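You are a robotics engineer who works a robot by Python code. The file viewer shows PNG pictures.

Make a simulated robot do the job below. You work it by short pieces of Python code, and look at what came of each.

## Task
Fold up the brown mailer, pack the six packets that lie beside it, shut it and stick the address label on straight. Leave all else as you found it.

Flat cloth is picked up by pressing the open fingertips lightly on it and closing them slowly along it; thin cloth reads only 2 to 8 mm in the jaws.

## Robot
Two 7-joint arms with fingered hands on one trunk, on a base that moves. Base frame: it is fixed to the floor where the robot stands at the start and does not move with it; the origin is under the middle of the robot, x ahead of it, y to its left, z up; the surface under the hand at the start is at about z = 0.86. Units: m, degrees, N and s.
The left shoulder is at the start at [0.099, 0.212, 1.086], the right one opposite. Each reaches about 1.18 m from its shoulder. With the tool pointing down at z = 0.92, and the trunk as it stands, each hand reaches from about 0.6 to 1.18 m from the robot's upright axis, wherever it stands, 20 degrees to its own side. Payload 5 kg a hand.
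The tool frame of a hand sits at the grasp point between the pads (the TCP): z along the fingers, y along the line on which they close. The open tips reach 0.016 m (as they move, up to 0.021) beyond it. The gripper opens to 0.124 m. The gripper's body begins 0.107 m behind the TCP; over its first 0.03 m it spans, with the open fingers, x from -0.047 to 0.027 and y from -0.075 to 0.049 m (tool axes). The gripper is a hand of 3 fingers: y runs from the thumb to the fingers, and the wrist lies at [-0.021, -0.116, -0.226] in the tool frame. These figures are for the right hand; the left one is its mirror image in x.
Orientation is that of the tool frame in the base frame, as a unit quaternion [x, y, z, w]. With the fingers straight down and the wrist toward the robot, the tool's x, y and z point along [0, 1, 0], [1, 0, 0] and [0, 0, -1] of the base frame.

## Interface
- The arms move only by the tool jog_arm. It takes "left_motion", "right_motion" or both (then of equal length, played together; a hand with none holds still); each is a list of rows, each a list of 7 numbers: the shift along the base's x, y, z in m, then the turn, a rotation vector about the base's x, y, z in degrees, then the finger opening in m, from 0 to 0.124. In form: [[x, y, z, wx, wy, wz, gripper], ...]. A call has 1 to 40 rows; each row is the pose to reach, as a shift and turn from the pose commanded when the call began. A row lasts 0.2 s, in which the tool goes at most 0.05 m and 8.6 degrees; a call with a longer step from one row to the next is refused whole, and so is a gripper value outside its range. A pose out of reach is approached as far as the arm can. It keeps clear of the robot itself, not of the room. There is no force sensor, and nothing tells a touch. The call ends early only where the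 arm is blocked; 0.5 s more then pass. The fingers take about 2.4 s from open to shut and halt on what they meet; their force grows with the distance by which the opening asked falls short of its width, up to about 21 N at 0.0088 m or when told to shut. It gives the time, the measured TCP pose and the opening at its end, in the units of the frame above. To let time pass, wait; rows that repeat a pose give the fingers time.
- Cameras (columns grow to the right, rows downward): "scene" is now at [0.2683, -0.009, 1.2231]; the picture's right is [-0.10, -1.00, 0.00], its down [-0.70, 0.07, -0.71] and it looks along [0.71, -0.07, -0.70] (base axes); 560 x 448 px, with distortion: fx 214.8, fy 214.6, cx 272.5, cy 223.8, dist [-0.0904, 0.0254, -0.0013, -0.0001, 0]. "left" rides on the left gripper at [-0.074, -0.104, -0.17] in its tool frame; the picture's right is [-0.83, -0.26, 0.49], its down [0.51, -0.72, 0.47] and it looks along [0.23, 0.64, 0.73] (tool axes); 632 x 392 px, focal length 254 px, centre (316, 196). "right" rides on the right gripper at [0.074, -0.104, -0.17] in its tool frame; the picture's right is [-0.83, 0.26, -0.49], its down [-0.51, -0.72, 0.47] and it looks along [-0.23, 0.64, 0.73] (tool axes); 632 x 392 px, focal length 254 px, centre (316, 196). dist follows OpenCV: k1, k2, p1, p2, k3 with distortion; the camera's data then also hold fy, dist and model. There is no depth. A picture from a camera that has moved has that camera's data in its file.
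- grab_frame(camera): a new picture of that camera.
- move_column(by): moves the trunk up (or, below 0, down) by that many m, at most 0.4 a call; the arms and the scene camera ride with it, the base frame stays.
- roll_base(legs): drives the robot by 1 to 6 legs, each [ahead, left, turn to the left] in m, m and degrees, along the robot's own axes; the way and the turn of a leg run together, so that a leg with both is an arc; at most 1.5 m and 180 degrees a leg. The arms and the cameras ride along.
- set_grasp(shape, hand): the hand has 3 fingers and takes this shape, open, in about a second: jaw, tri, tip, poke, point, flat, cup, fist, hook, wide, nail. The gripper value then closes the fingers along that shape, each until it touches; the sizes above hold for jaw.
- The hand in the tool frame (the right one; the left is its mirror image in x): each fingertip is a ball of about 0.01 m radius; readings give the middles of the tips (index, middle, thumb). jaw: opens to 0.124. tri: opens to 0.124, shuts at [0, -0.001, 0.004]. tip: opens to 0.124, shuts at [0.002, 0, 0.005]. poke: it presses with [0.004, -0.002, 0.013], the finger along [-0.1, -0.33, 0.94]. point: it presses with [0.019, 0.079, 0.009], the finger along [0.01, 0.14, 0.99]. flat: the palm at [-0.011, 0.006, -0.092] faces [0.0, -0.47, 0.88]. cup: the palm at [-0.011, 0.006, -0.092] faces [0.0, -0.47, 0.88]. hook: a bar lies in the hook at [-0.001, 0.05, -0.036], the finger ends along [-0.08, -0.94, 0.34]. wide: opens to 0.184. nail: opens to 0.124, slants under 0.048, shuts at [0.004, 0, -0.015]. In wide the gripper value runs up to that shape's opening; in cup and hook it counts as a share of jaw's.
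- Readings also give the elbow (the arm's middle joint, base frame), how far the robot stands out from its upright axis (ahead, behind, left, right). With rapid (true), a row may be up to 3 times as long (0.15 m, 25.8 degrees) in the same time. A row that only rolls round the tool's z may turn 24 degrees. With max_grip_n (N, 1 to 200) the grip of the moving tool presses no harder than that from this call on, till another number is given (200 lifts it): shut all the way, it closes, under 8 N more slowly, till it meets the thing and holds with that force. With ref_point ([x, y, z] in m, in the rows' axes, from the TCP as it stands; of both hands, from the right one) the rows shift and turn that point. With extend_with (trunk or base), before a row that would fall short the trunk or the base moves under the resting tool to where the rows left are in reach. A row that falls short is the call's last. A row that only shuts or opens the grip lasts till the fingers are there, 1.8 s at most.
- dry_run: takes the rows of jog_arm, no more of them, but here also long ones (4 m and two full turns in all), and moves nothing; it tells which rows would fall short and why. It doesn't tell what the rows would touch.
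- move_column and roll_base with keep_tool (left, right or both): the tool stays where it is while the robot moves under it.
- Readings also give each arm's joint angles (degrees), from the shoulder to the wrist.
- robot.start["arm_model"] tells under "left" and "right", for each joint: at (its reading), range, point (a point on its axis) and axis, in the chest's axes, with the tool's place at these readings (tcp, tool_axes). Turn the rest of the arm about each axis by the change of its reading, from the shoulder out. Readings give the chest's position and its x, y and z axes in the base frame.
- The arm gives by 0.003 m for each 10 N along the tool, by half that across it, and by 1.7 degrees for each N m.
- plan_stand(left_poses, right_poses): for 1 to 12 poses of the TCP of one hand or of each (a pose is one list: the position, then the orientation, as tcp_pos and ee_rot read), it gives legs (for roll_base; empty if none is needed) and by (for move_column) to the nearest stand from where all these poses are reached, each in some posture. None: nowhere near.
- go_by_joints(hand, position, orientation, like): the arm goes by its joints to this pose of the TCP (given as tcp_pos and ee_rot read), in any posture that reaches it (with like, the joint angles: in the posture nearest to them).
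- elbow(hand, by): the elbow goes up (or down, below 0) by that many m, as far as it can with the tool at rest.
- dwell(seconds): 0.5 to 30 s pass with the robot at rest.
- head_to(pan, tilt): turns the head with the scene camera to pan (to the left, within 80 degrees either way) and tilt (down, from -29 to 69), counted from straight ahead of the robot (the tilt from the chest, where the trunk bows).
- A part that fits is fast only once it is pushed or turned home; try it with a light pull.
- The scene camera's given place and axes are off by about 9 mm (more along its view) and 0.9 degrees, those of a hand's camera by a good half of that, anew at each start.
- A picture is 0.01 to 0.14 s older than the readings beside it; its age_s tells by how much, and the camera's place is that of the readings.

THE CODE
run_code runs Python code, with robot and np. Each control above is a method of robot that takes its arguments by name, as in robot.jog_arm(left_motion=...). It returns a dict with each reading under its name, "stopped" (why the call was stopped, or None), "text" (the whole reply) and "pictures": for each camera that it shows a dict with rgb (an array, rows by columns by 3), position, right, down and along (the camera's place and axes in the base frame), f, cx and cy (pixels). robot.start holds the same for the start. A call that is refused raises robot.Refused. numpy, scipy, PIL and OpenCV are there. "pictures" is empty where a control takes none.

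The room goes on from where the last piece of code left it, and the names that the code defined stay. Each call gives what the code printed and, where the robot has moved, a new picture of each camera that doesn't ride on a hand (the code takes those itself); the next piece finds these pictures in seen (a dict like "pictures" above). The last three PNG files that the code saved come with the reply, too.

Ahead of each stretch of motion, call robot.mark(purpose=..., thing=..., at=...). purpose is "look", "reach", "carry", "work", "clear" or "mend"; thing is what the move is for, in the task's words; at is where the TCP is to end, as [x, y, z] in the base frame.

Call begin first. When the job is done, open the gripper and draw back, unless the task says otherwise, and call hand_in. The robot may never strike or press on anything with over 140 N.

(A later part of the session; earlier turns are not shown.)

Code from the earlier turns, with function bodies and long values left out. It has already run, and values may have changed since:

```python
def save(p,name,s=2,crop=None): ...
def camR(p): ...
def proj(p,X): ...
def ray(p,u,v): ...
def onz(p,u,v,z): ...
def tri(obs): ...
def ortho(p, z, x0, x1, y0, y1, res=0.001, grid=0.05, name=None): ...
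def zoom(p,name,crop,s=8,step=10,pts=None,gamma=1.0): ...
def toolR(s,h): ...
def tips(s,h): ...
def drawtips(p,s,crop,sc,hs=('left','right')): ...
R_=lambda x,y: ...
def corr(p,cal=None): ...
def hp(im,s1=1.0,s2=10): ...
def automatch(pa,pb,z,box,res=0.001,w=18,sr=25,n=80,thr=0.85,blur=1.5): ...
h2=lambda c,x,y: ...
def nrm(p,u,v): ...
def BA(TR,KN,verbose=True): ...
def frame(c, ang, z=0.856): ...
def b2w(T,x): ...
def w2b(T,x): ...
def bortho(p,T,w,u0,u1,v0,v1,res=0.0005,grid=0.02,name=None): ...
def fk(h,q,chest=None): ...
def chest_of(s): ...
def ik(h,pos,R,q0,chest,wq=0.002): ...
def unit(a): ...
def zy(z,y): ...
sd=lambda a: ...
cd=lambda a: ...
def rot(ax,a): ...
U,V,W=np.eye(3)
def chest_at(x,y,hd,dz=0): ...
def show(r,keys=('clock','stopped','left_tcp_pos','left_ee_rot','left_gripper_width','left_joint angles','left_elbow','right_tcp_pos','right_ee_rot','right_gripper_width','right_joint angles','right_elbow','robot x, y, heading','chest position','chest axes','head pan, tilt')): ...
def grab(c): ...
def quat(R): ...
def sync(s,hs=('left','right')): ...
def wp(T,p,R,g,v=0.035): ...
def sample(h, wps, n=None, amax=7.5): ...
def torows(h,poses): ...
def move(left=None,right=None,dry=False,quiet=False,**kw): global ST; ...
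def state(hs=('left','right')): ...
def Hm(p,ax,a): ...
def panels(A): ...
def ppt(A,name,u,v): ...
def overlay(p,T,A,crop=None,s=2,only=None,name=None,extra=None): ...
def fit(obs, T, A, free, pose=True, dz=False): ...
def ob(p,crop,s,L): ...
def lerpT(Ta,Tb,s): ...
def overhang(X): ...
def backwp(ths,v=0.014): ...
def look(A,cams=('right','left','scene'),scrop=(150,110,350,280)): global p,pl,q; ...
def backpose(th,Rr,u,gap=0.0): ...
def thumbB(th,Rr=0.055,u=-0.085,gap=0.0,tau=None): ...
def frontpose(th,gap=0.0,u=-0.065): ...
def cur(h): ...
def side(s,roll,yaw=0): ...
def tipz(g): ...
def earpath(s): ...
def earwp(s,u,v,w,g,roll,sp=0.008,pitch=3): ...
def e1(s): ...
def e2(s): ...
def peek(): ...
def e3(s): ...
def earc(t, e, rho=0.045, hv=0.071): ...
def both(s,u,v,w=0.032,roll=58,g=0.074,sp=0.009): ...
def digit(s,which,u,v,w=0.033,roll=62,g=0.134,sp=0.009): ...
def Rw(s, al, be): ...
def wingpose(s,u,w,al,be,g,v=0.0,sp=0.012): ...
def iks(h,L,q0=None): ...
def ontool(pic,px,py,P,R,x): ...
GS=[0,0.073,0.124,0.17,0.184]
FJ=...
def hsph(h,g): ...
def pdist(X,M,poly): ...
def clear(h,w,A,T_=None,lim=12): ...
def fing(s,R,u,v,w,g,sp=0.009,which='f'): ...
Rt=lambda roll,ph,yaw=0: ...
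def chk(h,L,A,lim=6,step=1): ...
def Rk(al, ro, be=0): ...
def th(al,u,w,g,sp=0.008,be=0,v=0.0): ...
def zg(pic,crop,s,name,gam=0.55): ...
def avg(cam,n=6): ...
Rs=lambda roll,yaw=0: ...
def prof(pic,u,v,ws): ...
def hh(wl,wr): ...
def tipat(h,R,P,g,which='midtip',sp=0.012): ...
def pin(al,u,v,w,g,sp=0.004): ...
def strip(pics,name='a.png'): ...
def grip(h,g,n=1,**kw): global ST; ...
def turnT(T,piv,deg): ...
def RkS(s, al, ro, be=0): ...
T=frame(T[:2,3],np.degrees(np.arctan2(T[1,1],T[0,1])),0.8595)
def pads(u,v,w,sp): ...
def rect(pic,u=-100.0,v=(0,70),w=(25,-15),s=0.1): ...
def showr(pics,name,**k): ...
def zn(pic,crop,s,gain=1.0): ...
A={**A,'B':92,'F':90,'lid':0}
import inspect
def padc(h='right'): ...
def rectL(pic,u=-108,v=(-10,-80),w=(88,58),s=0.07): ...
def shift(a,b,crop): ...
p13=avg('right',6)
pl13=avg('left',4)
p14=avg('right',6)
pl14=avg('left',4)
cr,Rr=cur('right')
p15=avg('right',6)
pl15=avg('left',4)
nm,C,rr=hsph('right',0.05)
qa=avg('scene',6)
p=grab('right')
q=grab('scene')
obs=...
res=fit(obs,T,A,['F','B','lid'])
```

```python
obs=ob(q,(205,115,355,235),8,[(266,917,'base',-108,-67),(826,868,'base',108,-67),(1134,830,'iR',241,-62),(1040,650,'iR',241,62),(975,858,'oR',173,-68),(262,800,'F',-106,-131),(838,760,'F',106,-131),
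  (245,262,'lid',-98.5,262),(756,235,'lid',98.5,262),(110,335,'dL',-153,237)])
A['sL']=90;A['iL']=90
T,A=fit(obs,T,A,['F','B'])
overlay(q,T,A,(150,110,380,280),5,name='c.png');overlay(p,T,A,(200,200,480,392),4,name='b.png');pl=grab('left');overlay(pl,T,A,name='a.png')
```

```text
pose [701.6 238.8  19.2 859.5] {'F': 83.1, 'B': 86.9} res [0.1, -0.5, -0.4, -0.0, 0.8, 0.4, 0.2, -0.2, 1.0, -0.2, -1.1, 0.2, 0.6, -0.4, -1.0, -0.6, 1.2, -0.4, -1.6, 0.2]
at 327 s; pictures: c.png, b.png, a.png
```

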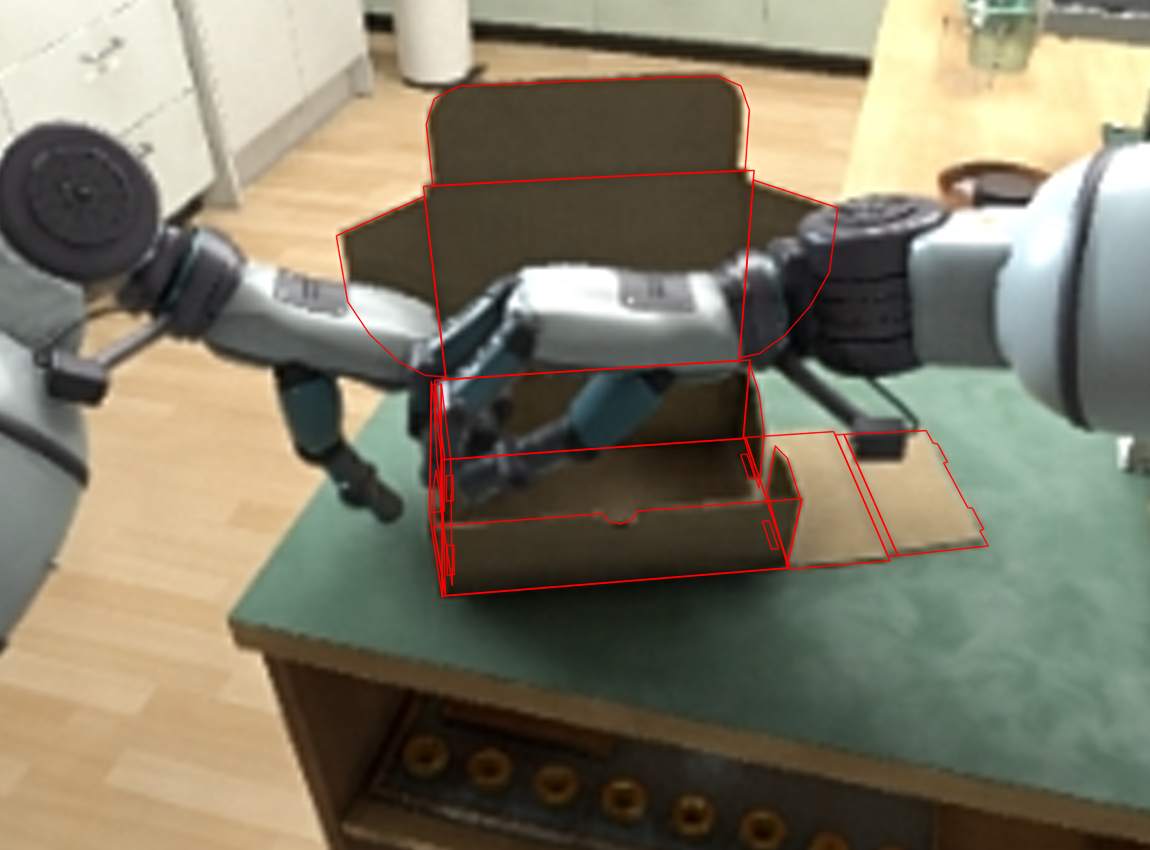

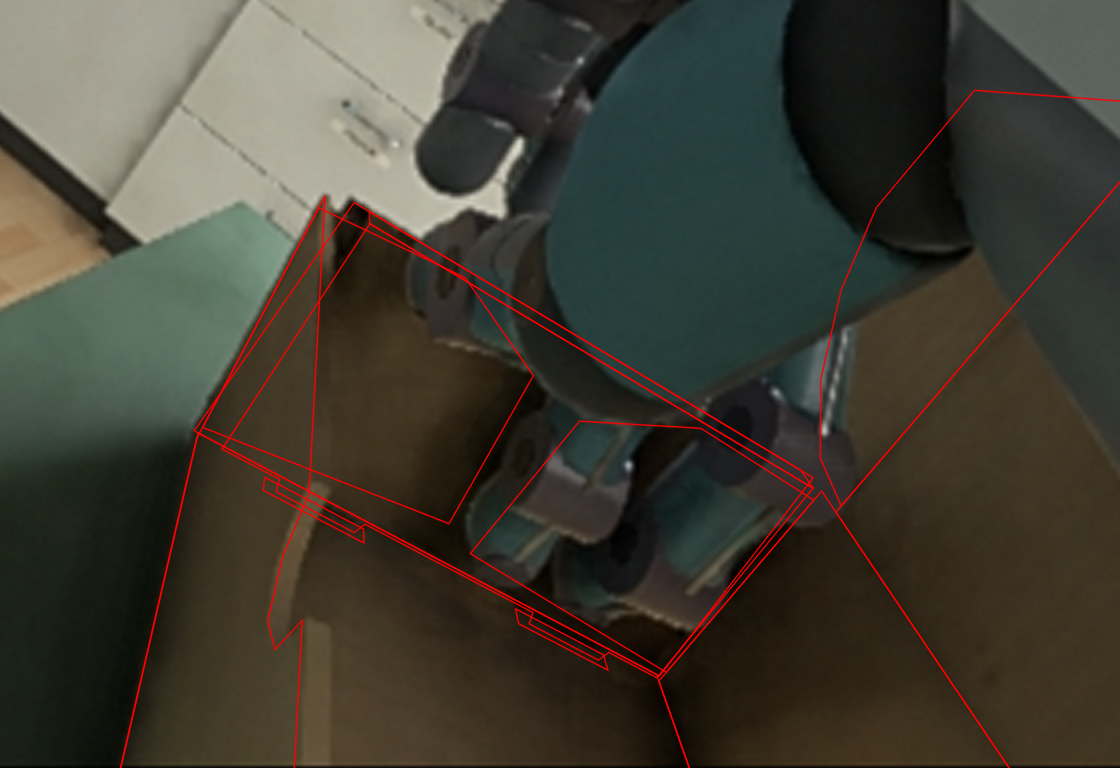

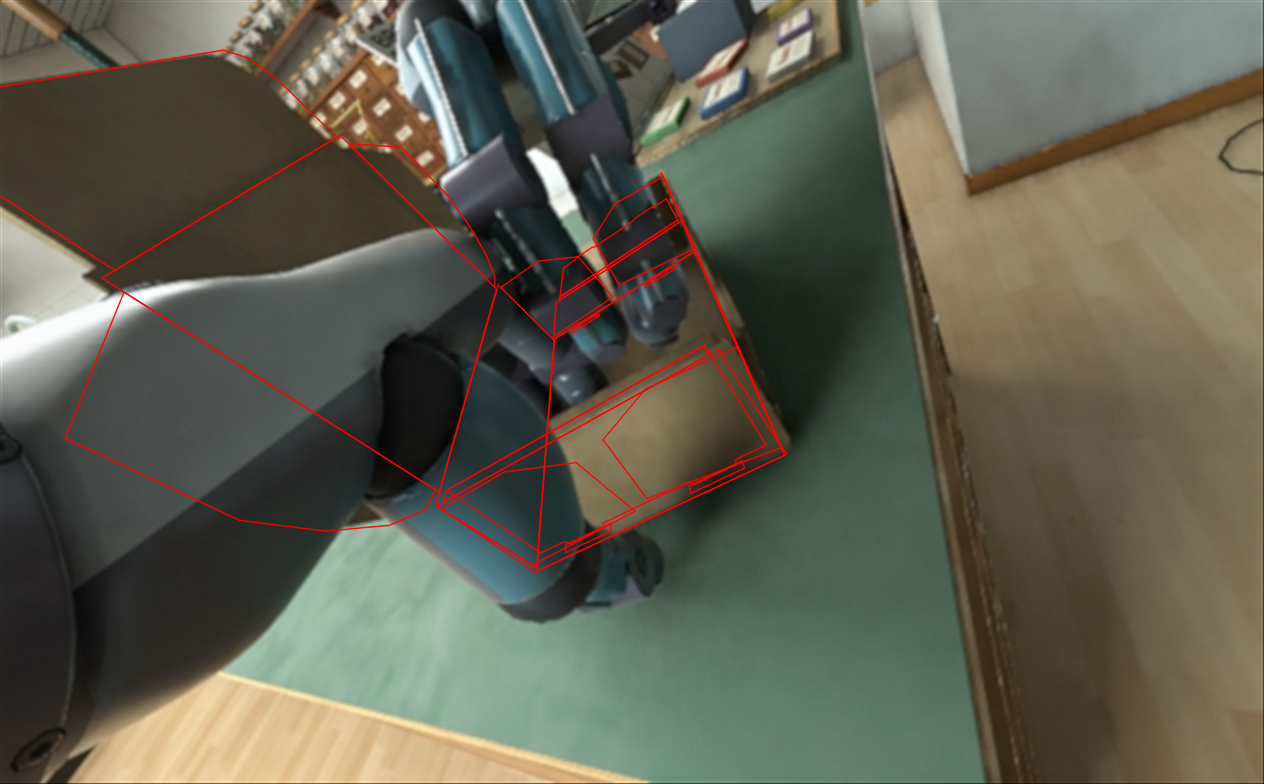

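```python
T2=frame((0.69,0.29),12,0.8595);print(T2.round(3))
cl,Rl=cur('left');cr,Rr=cur('right');print(cl*1000,cr*1000)
def fingT(TT,s,R,u,v,w,g,sp=0.009,which='f'):
    y=np.interp(g,GS,FJ[:,3,0])/1000;z=np.interp(g,GS,FJ[:,3,1])/1000
    f=np.array([s*-0.004,y,z]) if which=='f' else np.array([0,-y-0.001,z-0.001])
    return wp(TT,np.array([s*u,v,w])-R@f,R,g,sp)
LL=[wp(T,cl+[0,0,0.02],Rl,0.04,0.007),wp(T,cl+[-0.002,0,0.066],Rl,0.055,0.015),wp(T,(-0.165,-0.012,0.11),RkS(-1,52,52),0.12,0.025),wp(T,(-0.19,-0.004,0.062),Rt(62,-2),0.18,0.025),wp(T,(-0.15,-0.002,0.033),Rt(67,-2),0.18,0.015)]
LR=[wp(T,cr+[0.03,-0.003,0.03],Rr,0.004,0.02),wp(T,(0.08,-0.06,0.135),RkS(1,40,55),0.02,0.03),fingT(T2,1,RkS(1,28,5),0.275,0.0,0.095,0.05,0.03)]
n=max(sample('left',LL),sample('right',LR));print(n)
chk('left',LL,A,lim=8);print('--');chk('right',LR,A,lim=12)
print([hh(a,b)[2] for a,b in zip(sample('left',LL,n),sample('right',LR,n))])
move(left=LL,right=LR,dry=True)
try:
    print(iks('left',LL));print(iks('right',LR))
except Exception as e: print(e)
```

```text
[[ 0.208  0.978  0.     0.69 ]
 [-0.978  0.208  0.     0.29 ]
 [ 0.     0.     1.     0.86 ]
 [ 0.     0.     0.     1.   ]]
[-114.18606142    1.76939068   29.00006065] [-91.87849175 -47.9030955   85.02448585]
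23
0 [-114.    2.   36.] {'iL': ('midtip', 4)}
1 [-114.    2.   43.] {'iL': ('midtip', 4)}
2 [-114.    2.   50.] {'sL': ('mid2', 8), 'iL': ('midtip', 5)}
3 [-115.    2.   65.] {'sL': ('midtip', 7), 'iL': ('midtip', 7)}
12 [-168.  -11.  104.] {'dL': ('mid2', 5)}
13 [-171.  -10.   98.] {'dL': ('mid2', -3)}
14 [-175.   -9.   91.] {'dL': ('midtip', -4)}
15 [-178.   -8.   85.] {'dL': ('idxtip', -7)}
16 [-181.   -7.   79.] {'dL': ('idxtip', 6)}
--
[6, 7, 9, 12, 22, 36, 58, 82, 106, 130, 157, 180, 201, 224, 248, 273, 299, 326, 355, 365, 366, 366, 365]
23 rows: every row is in reach
left fingertips at the last pose, as now bent (base frame): [[0.679, 0.381, 0.9], [0.675, 0.39, 0.877], [0.624, 0.367, 0.889]]
right fingertips at the last pose, as now bent (base frame): [[0.723, 0.02, 0.965], [0.727, 0.008, 0.943], [0.701, 0.008, 0.956]]
[ 77.  25. -27.  91.  83. -87. -45.] 0.0 0.0 elb [0.23 0.56 0.9 ] wrist(box) [-239.   15.  205.]
[ 80.  25. -27.  91.  84. -89. -42.] 0.0 0.0 elb [0.25 0.57 0.92] wrist(box) [-241.   15.  251.]
[ 63.  25.  -9. 103.  82. -74. -14.] 0.0 0.0 elb [0.15 0.56 0.83] wrist(box) [-339.  -46.  205.]
[ 51.  16.   3. 109.  62. -72.  35.] 0.0 0.0 elb [0.1  0.47 0.76] wrist(box) [-360.  -89.  126.]
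[ 48.  12.   2. 106.  62. -67.  33.] 0.0 0.0 elb [0.1  0.43 0.74] wrist(box) [-325.  -87.   81.]
None
[ 122.   46. -106.   95.    1.   43.   75.] 0.0 0.0 elb [ 0.53 -0.31  1.18] wrist(box) [122. -28. 192.]
[ 126.   64. -112.  104.   11.   31.   96.] 0.0 0.0 elb [ 0.45 -0.44  1.19] wrist(box) [270. -90. 190.]
[ 142.   77. -132.  111.    9.   11.  141.] 0.0 0.0 elb [ 0.36 -0.52  1.21] wrist(box) [ 383. -165.  158.]
None
at 327 s; pictures: scene
```

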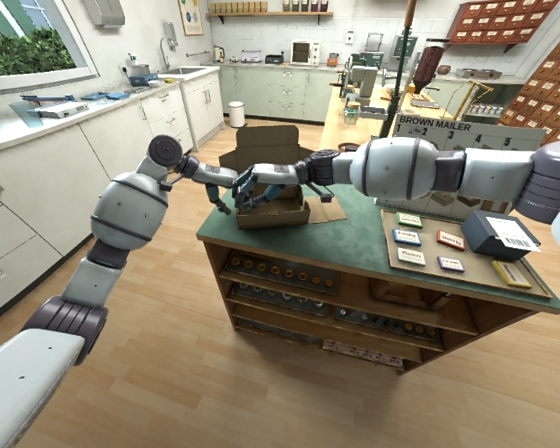

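```python
LL=[wp(T,cl+[0.004,0,0.02],Rl,0.04,0.007),wp(T,cl+[0.003,0,0.066],Rl,0.055,0.015),wp(T,(-0.17,-0.03,0.11),RkS(-1,54,56),0.11,0.025),wp(T,(-0.205,-0.025,0.058),Rt(62,-2),0.18,0.025),wp(T,(-0.155,-0.002,0.033),Rt(67,-2),0.18,0.015)]
n=max(sample('left',LL),sample('right',LR));print(n)
chk('left',LL,A,lim=10)
h_=[hh(a,b)[2] for a,b in zip(sample('left',LL,n),sample('right',LR,n))];print(h_[:8])
bad=[c for w in sample('left',LL,n) for k,c in clear('left',w,A,lim=5).items()]
print(bad)
if not bad:
    robot.mark(purpose='reach',thing='mailer, by its front and back walls',at=[float(x) for x in b2w(T,np.array([-0.088,0.002,0.031]))])
    r=move(left=LL,right=LR);look(A)
```

```text
24
0 [-113.    2.   36.] {'eBL': ('midtip', 9), 'iL': ('midtip', 5)}
1 [-112.    2.   42.] {'iL': ('midtip', 7)}
2 [-110.    2.   49.] {'iL': ('midtip', 9)}
[6, 7, 9, 10, 17, 29, 49, 73]
[('midtip', 5)]
at 327 s; pictures: none, as the robot has not moved
```

```python
robot.mark(purpose='reach',thing='mailer, by its front and back walls',at=[float(x) for x in b2w(T,np.array([-0.088,0.002,0.031]))])
r=move(left=LL,right=LR);look(A)
```

```text
left t 332.9 tcp(box) [-154.5   -1.    34.4] err [0.5 1.  1.4] [-0.2  0.2 -0. ] w 0.1805 q [48.5, 20.4, -4.9, 106.3, 66.6, -59.7, 36.8] elb [0.0734, 0.4952, 0.7613]
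   tips(box) [[-166.4, 97.1, 52.3], [-175.4, 98.0, 29.2], [-170.7, -103.2, 37.5]] tool [[-0.0088, 0.0987, -0.0168], [0.016, 0.0988, -0.016], [0.0005, -0.102, -0.0174]]
right t 332.9 tcp(box) [221.2 -63.7  97.3] err [ 0.8 -0.5 -0.9] [0.1 0.1 0. ] w 0.0509 q [144.0, 76.8, -134.8, 110.8, 12.8, 12.0, 138.2] elb [0.3617, -0.5157, 1.2088]
   tips(box) [[215.7, -28.5, 106.0], [228.2, -28.2, 84.4], [215.5, -99.2, 93.3]] tool [[0.0092, 0.0352, 0.0046], [-0.0157, 0.0349, 0.0038], [0.0002, -0.036, 0.0029]]
at 333 s; pictures: scene, a.png, b.png, c.png
```

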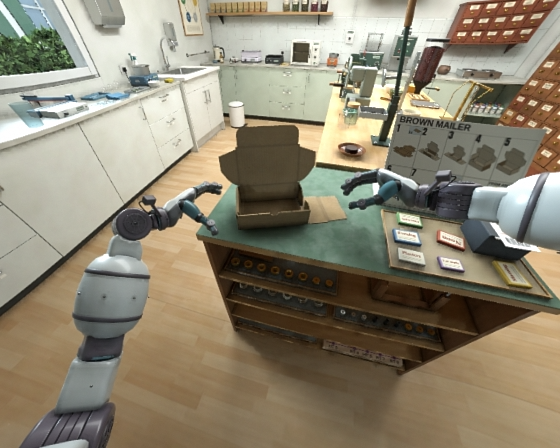

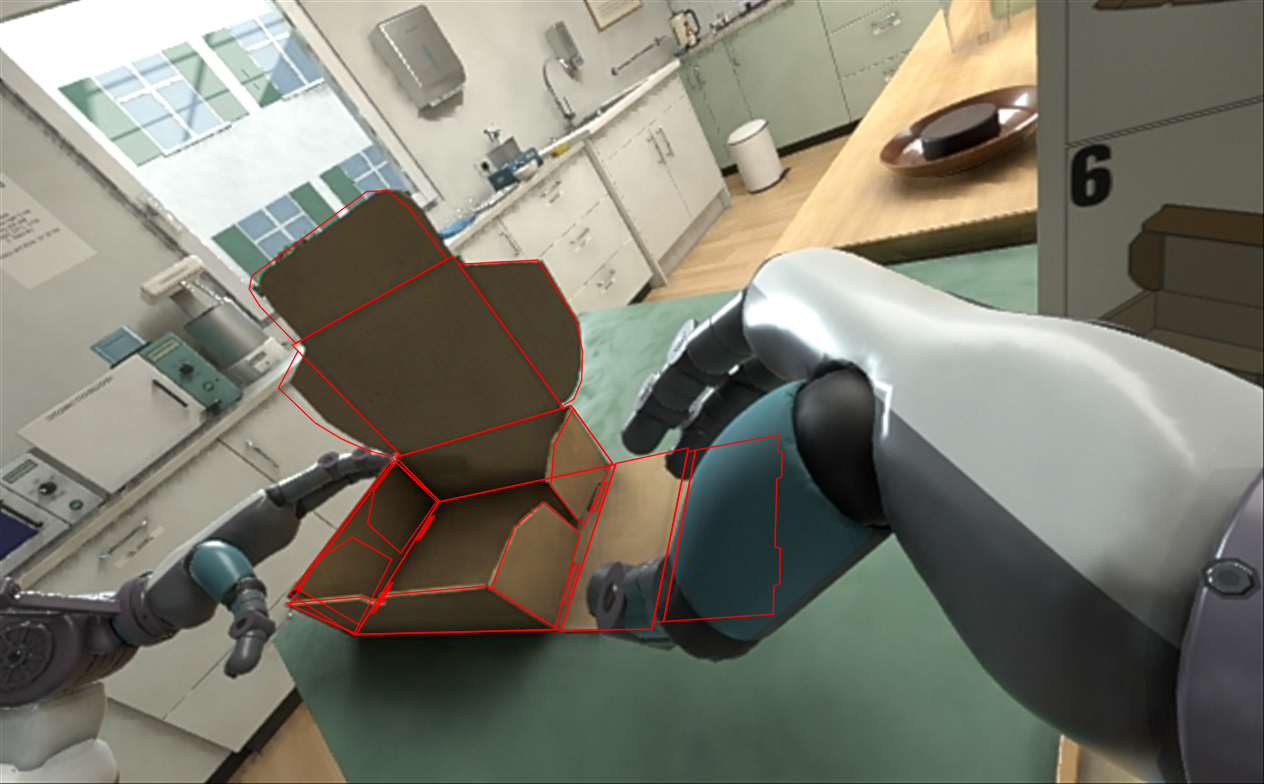

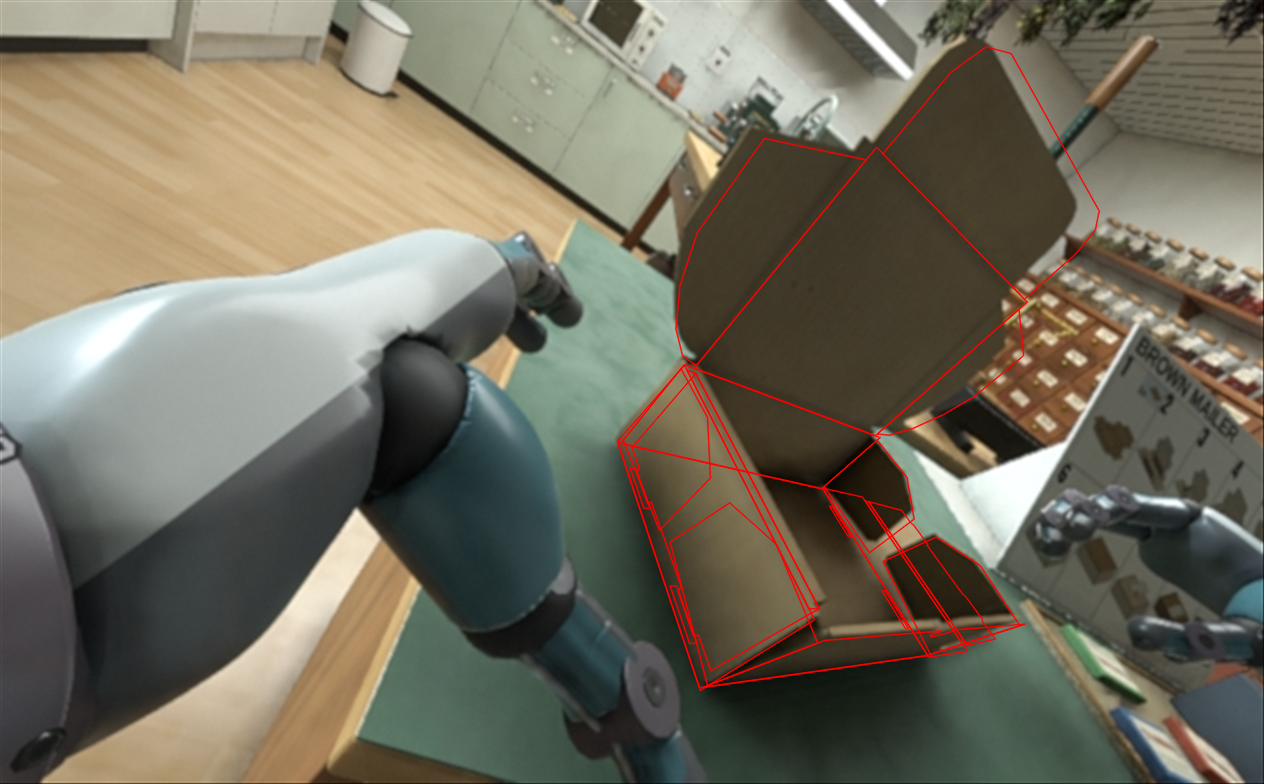

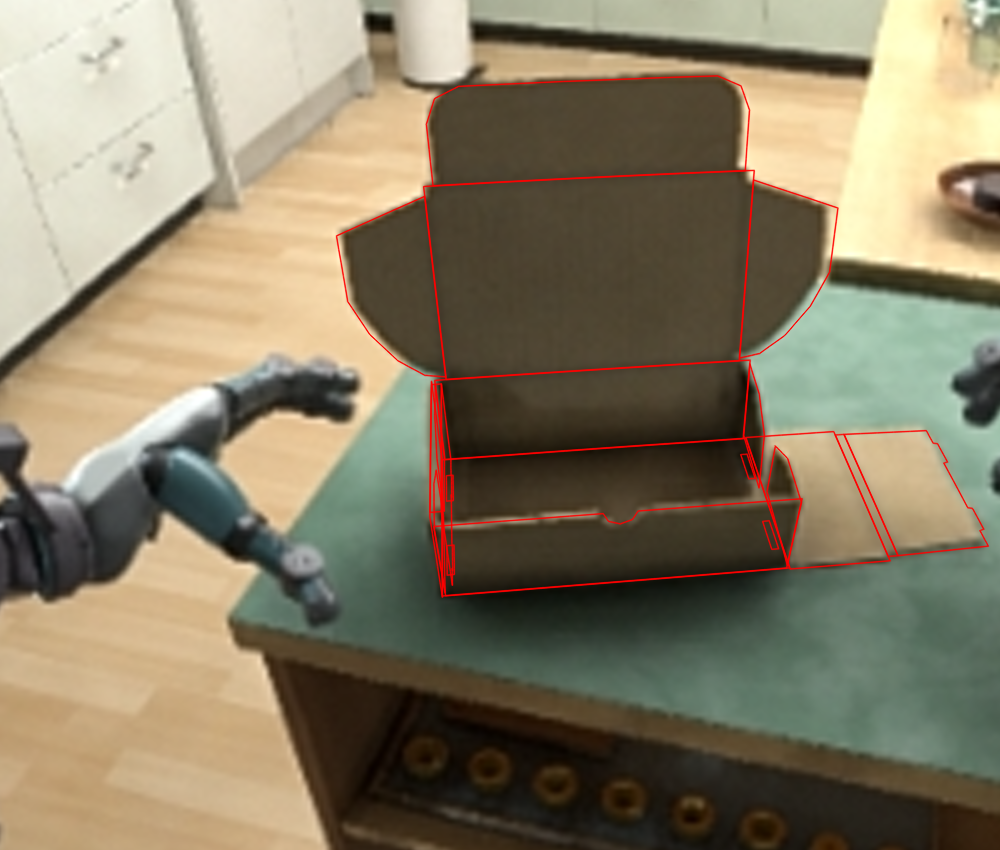

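```python
for uu in (-0.088,-0.082,-0.076):
    print(uu,clear('left',wp(T,(uu,0.002,0.031),Rt(67,-2),0.18),A,lim=8),clear('left',wp(T,(uu,0.002,0.031),Rt(67,-2),0.138),A,lim=8))
L=[wp(T,(-0.12,0.0,0.032),Rt(67,-2),0.18,0.02),wp(T,(-0.085,0.002,0.031),Rt(67,-2),0.165,0.012)]
chk('left',L,A,lim=4)
r=move(left=L,quiet=True)
r=grip('left',0.128,4,max_grip_n=13)
look(A)
```

```text
-0.088 {'F': ('th2', 6), 'eFL': ('th2', 6), 'oL': ('th2', 8)} {'F': ('th2', -10), 'B': ('idxtip', 0), 'lid': ('idx2', 8), 'eFL': ('th2', -10), 'eBL': ('idx2', 0), 'oL': ('th2', -7), 'iL': ('th2', 0), 'dL': ('idx1', 5), 'table': ('midtip', 7)}
-0.082 {'F': ('th2', 2), 'eFL': ('th2', 2), 'oL': ('th2', 4), 'dL': ('idx0', 8)} {'F': ('th2', -12), 'B': ('idx1', -2), 'lid': ('idx1', 5), 'eFL': ('th2', -12), 'eBL': ('idx1', -2), 'oL': ('th2', -8), 'sL': ('idx1', 5), 'iL': ('th2', -2), 'dL': ('idx1', 3), 'table': ('midtip', 7)}
-0.076 {'F': ('th1', -1), 'eFL': ('th1', -1), 'oL': ('th1', 0), 'iL': ('th1', 8), 'dL': ('idx0', 4)} {'F': ('th2', -12), 'B': ('idx1', -4), 'lid': ('idx1', 2), 'eFL': ('th1', -10), 'eBL': ('idx1', -4), 'oL': ('th1', -12), 'sL': ('idx1', 3), 'iL': ('th1', -4), 'dL': ('idx1', 0), 'table': ('midtip', 7)}
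4 [-85.   2.  31.] {'F': ('th2', -2), 'eFL': ('th2', -2), 'oL': ('th2', 0)}
left t 336.8 tcp(box) [-84.3   0.3  31.5] err [ 0.7 -1.7  0.5] [-0.1  0.1 -0.2] w 0.1403 q [49.9, 15.8, -9.9, 106.7, 59.1, -58.0, 40.9] elb [0.0972, 0.46, 0.7523]
   tips(box) [[-82.7, 77.6, 42.7], [-88.2, 76.3, 19.6], [-85.2, -75.4, 29.3]] tool [[-0.0085, 0.0776, -0.0021], [0.0148, 0.0755, 0.0019], [0.0, -0.0757, -0.0007]]
at 337 s; pictures: scene, a.png, b.png, c.png
```

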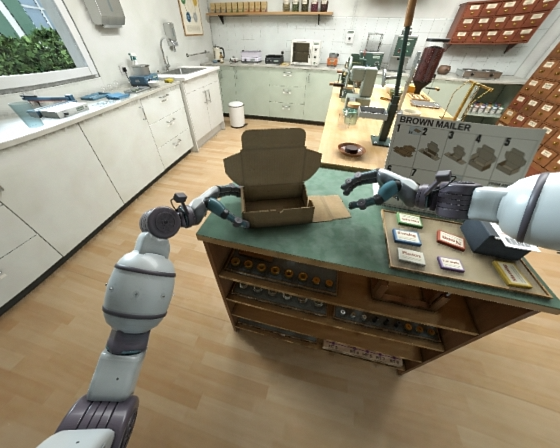

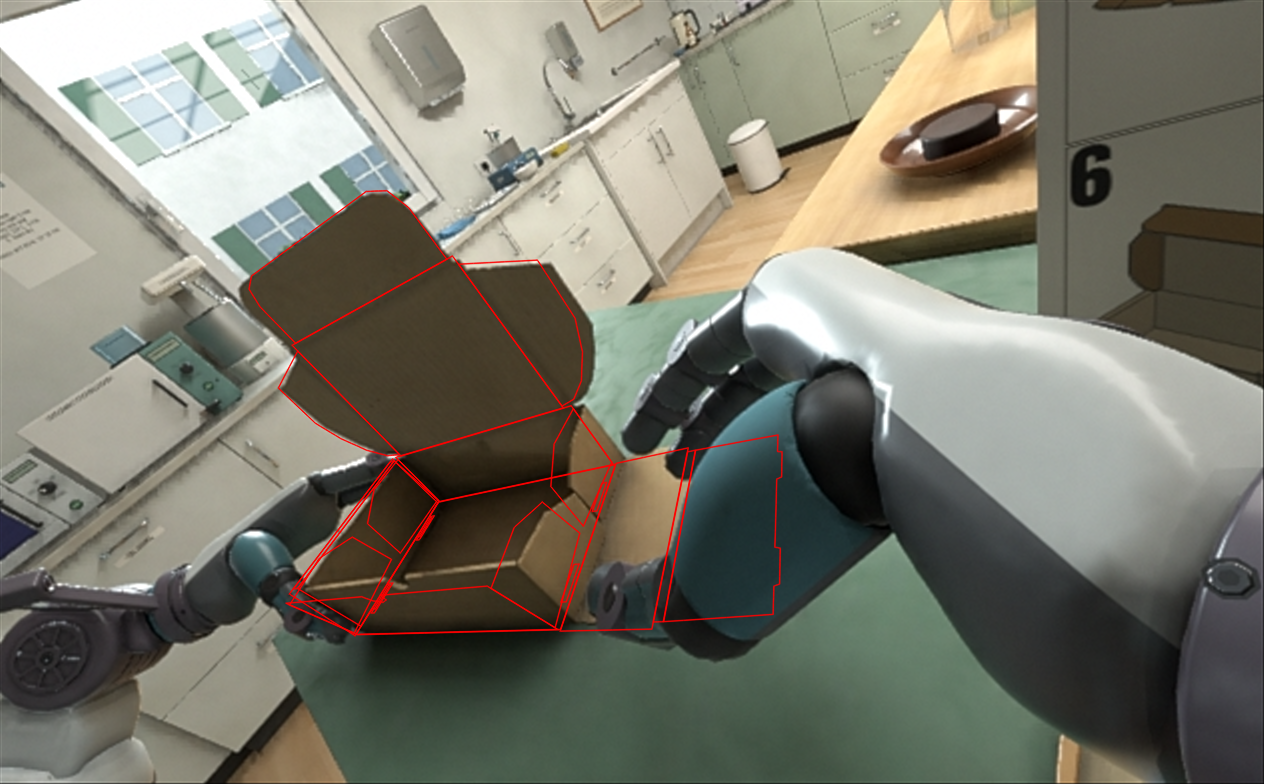

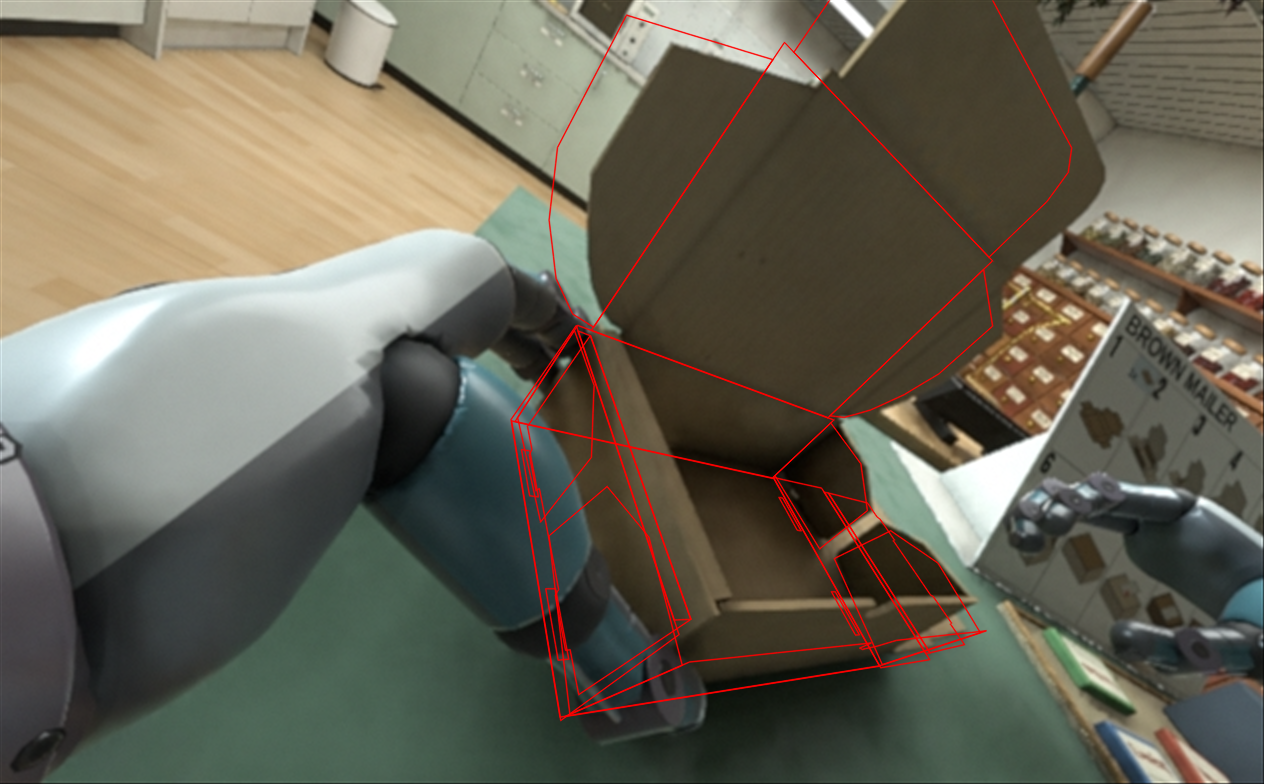

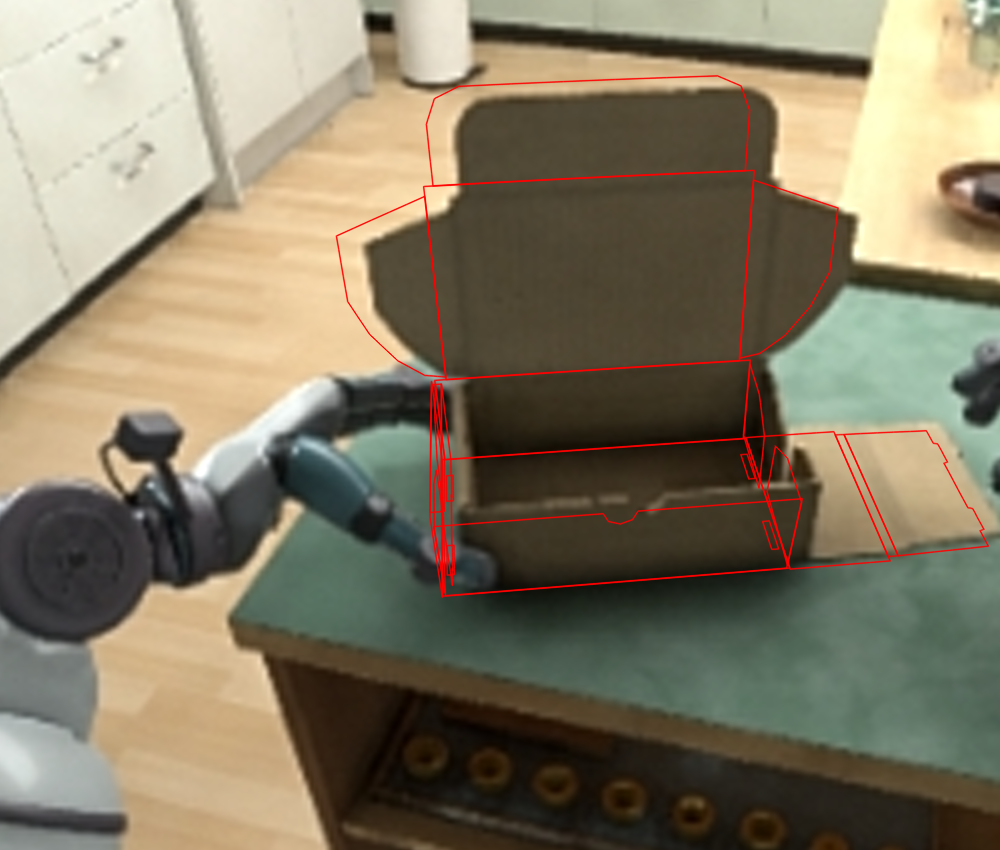

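```python
qa=avg('scene',6);zg(qa,(205,115,365,235),8,'a.png',0.7)
pla=avg('left',4);zg(pla,(240,130,400,390),4,'b.png',0.6)
pa=avg('right',4);zg(pa,(110,200,320,340),6,'c.png',0.6)
```

```text
at 337 s; pictures: a.png, b.png, c.png
```

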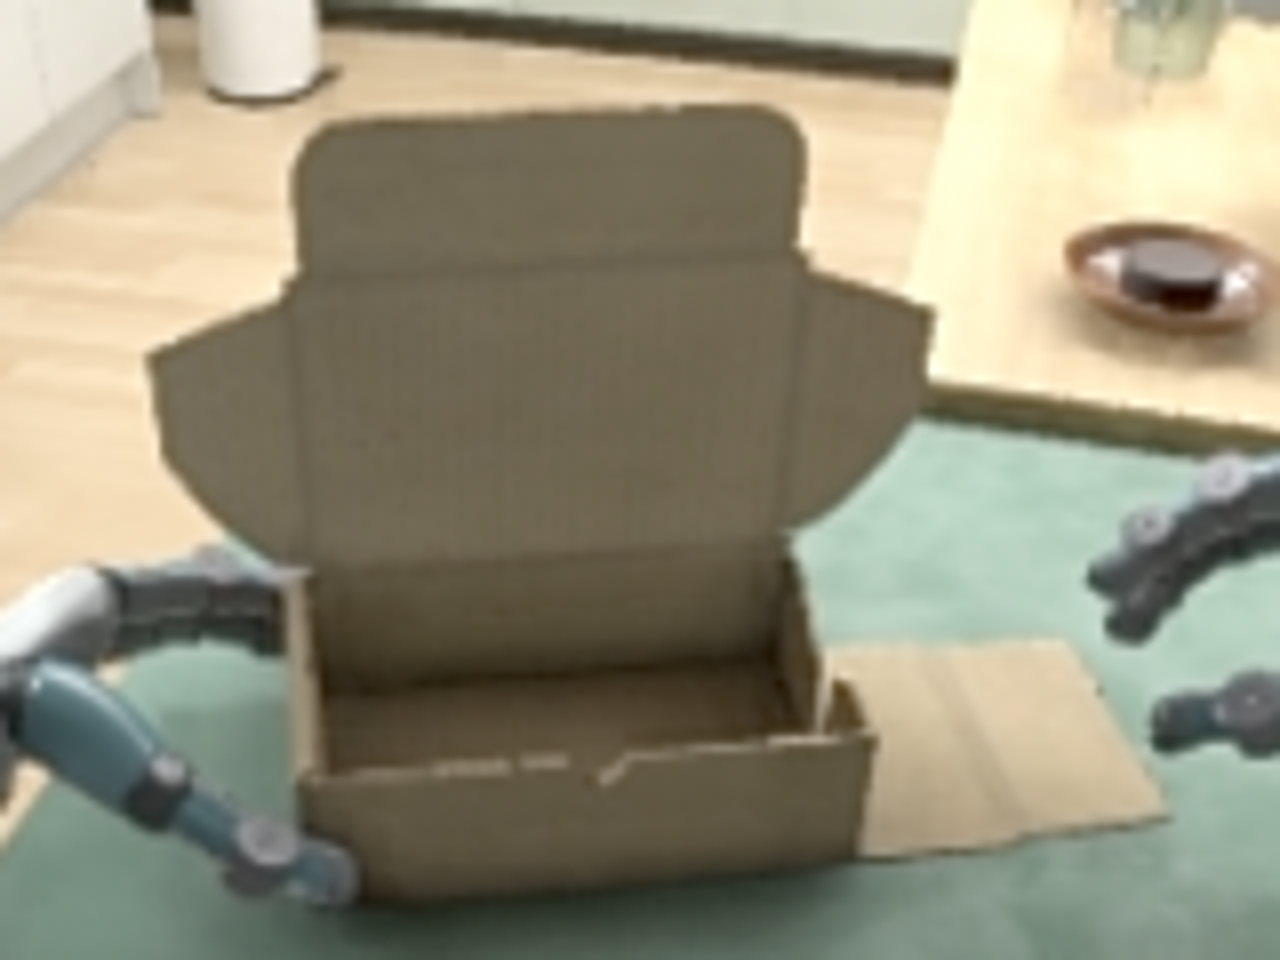

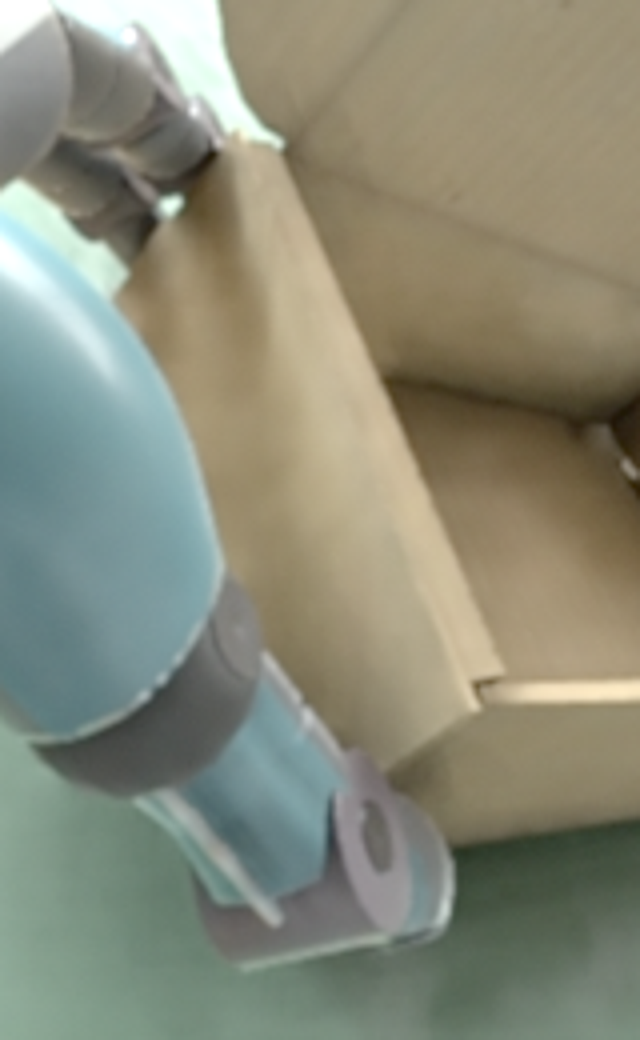

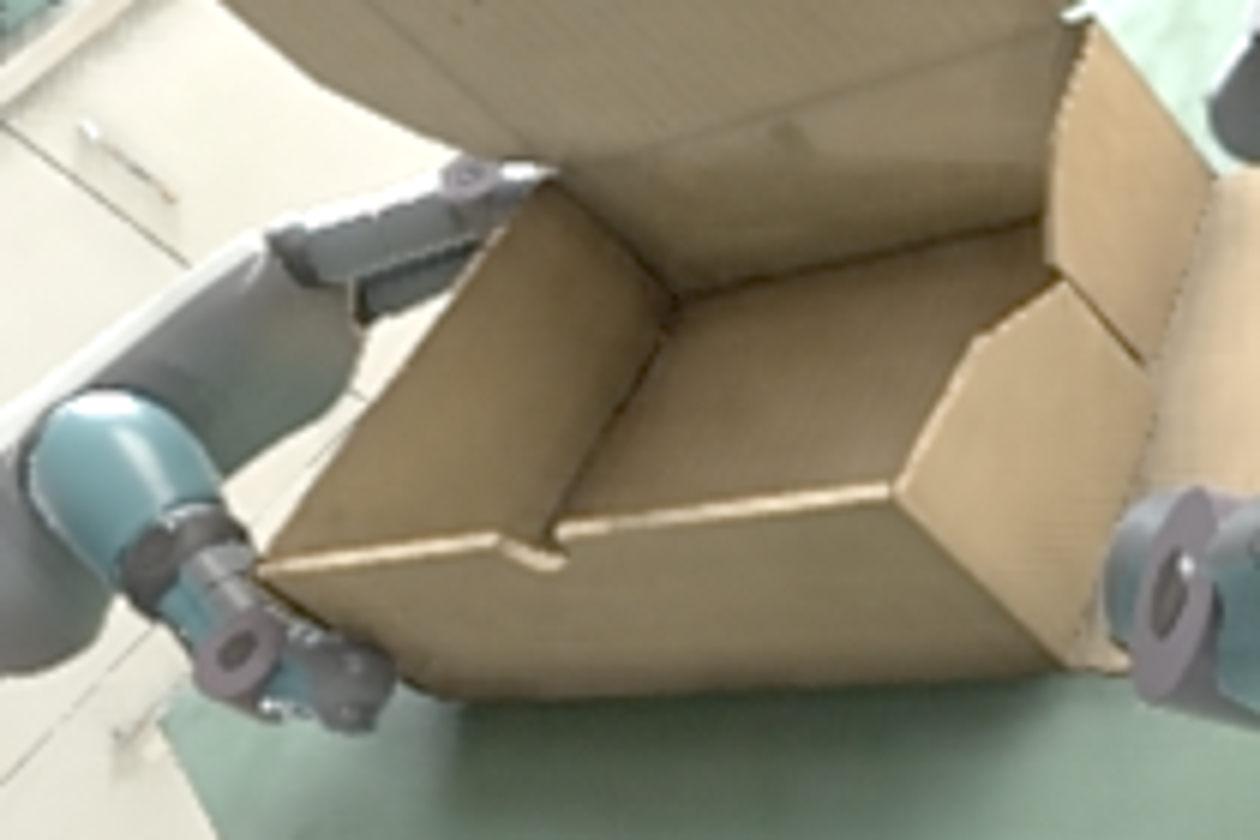

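```python
q=grab('scene');p=grab('right')
obs=ob(q,(205,115,365,235),8,[(862,856,'base',108,-67),(1170,815,'iR',241,-62),(1066,640,'iR',241,62),(1020,840,'oR',173,-68),(308,778,'F',-106,-131),(872,738,'F',106,-131),
  (292,282,'lid',-98.5,262),(808,256,'lid',98.5,262),(146,358,'dL',-153,237),(934,312,'dR',153,237),(790,535,'B',106,131)])
obs+=ob(p,(110,200,320,340),6,[(1062,665,'base',108,-67),(1215,180,'base',108,67),(897,490,'F',106,-131),(1095,22,'B',106,131),(258,570,'F',-106,-131)])
T,A=fit(obs,T,A,['F','B'])
cl,Rl=cur('left');print(cl*1000);state()
overlay(q,T,A,(150,110,380,280),5,name='c.png');overlay(p,T,A,(100,80,420,340),4,name='b.png')
```

```text
pose [707.8 225.5  20.1 859.5] {'F': 91.5, 'B': 93.4} res [-0.3, 0.4, 0.2, 0.8, -0.0, -0.1, -0.3, 0.8, -1.3, 0.3, 0.5, -0.8, -2.2, 0.0, 0.7, -0.5, -1.8, 0.4, 1.4, -0.4, 0.4, 0.5, 4.1, 0.8, 2.6, -1.1, -1.2, -0.6, -0.7, -1.3, -0.6, -0.1]
[-99.57600044   2.13525543  31.00009065]
left t 336.8 tcp(box) [-98.9   0.4  31.5] err [ 0.6 -1.7  0.5] [-0.1  0.1 -0.2] w 0.1403 q [49.9, 15.8, -9.9, 106.7, 59.1, -58.0, 40.9] elb [0.0972, 0.46, 0.7523]
   tips(box) [[-96.1, 77.7, 42.7], [-101.5, 76.4, 19.6], [-101.0, -75.2, 29.3]] tool [[-0.0085, 0.0776, -0.0021], [0.0148, 0.0755, 0.0019], [0.0, -0.0757, -0.0007]]
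right t 336.8 tcp(box) [205.5 -68.5  97.2] err [ 0.9 -0.4 -1. ] [0.1 0.1 0. ] w 0.0509 q [144.0, 76.8, -134.8, 110.8, 12.8, 12.0, 138.2] elb [0.3617, -0.5157, 1.2088]
   tips(box) [[200.6, -33.2, 105.9], [213.1, -33.0, 84.3], [199.3, -103.8, 93.2]] tool [[0.0092, 0.0352, 0.0046], [-0.0157, 0.0349, 0.0038], [0.0002, -0.036, 0.0029]]
at 337 s; pictures: c.png, b.png
```

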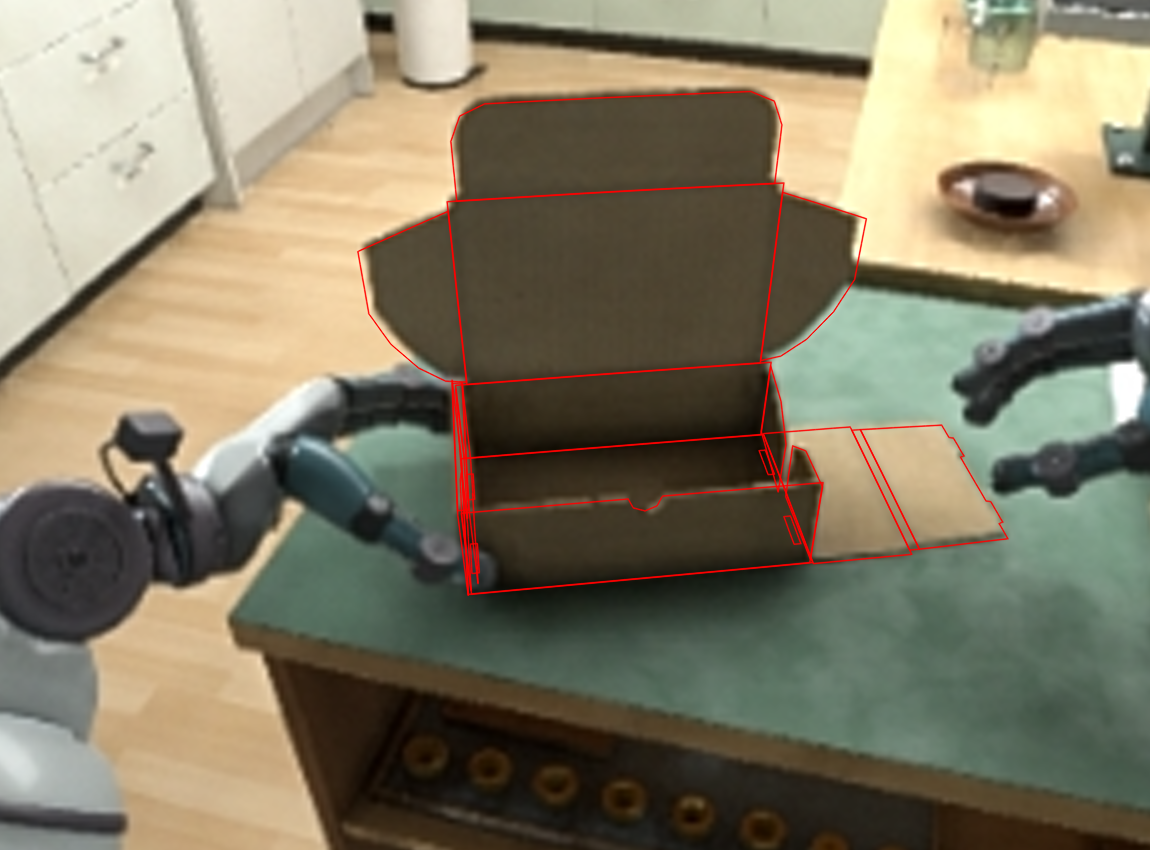

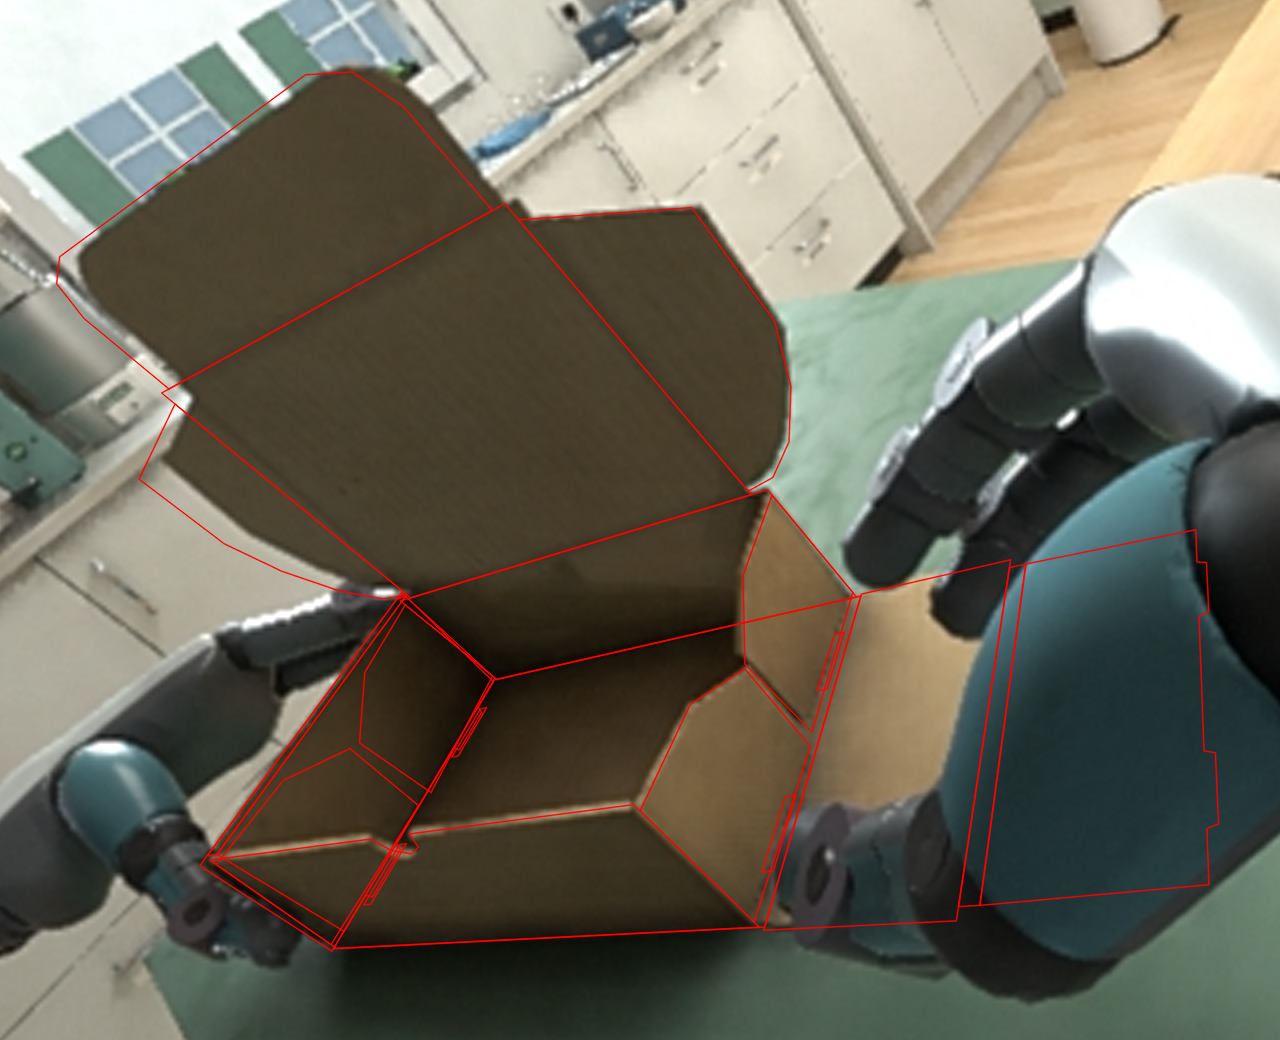

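```python
def tiltT(T0,deg,dz=0.0,piv=(-0.108,0,0)):
    M=np.eye(4);R=rot(V,-deg);M[:3,:3]=R;M[:3,3]=np.array(piv)-R@np.array(piv)+[0,0,dz];return T0@M
print((b2w(tiltT(T2,9),np.array([0.244,0,0]))).round(3))
G=cur('left');T1=T.copy()
def carryL(Tx,sp): return (b2w(Tx,G[0]),Tx[:3,:3]@G[1],0.128,sp)
L=[carryL(tiltT(lerpT(T1,T2,s),t,dz),0.006) for s,t,dz in ((0.05,1,0.002),(0.35,3,0.003),(0.7,6,0.003),(1,10,0.003))]
move(left=L,dry=True)
robot.mark(purpose='carry',thing='mailer, tipped to raise its right wing',at=[float(x) for x in L[-1][0]])
r=move(left=L)
T=tiltT(T2,10,0.003);look(A,scrop=(130,110,380,280))
```

```text
[0.74  0.056 0.915]
13 rows: every row is in reach
left fingertips at the last pose, as now bent (base frame): [[0.746, 0.409, 0.906], [0.744, 0.409, 0.882], [0.596, 0.379, 0.892]]
left t 339.8 tcp(box) [-170.    23.2   34.6] err [ 0.4  0.9 -0.4] [-0.1 -0.   0.1] w 0.1396 q [52.4, 18.2, -3.4, 94.6, 83.9, -61.7, 24.5] elb [0.1067, 0.486, 0.7693]
   tips(box) [[-155.9, 98.1, 46.6], [-160.8, 98.2, 21.6], [-182.6, -50.9, 31.3]] tool [[-0.0097, 0.0765, 0.0007], [0.0157, 0.075, 0.0016], [0.0009, -0.0753, -0.0012]]
at 340 s; pictures: scene, a.png, b.png, c.png
```

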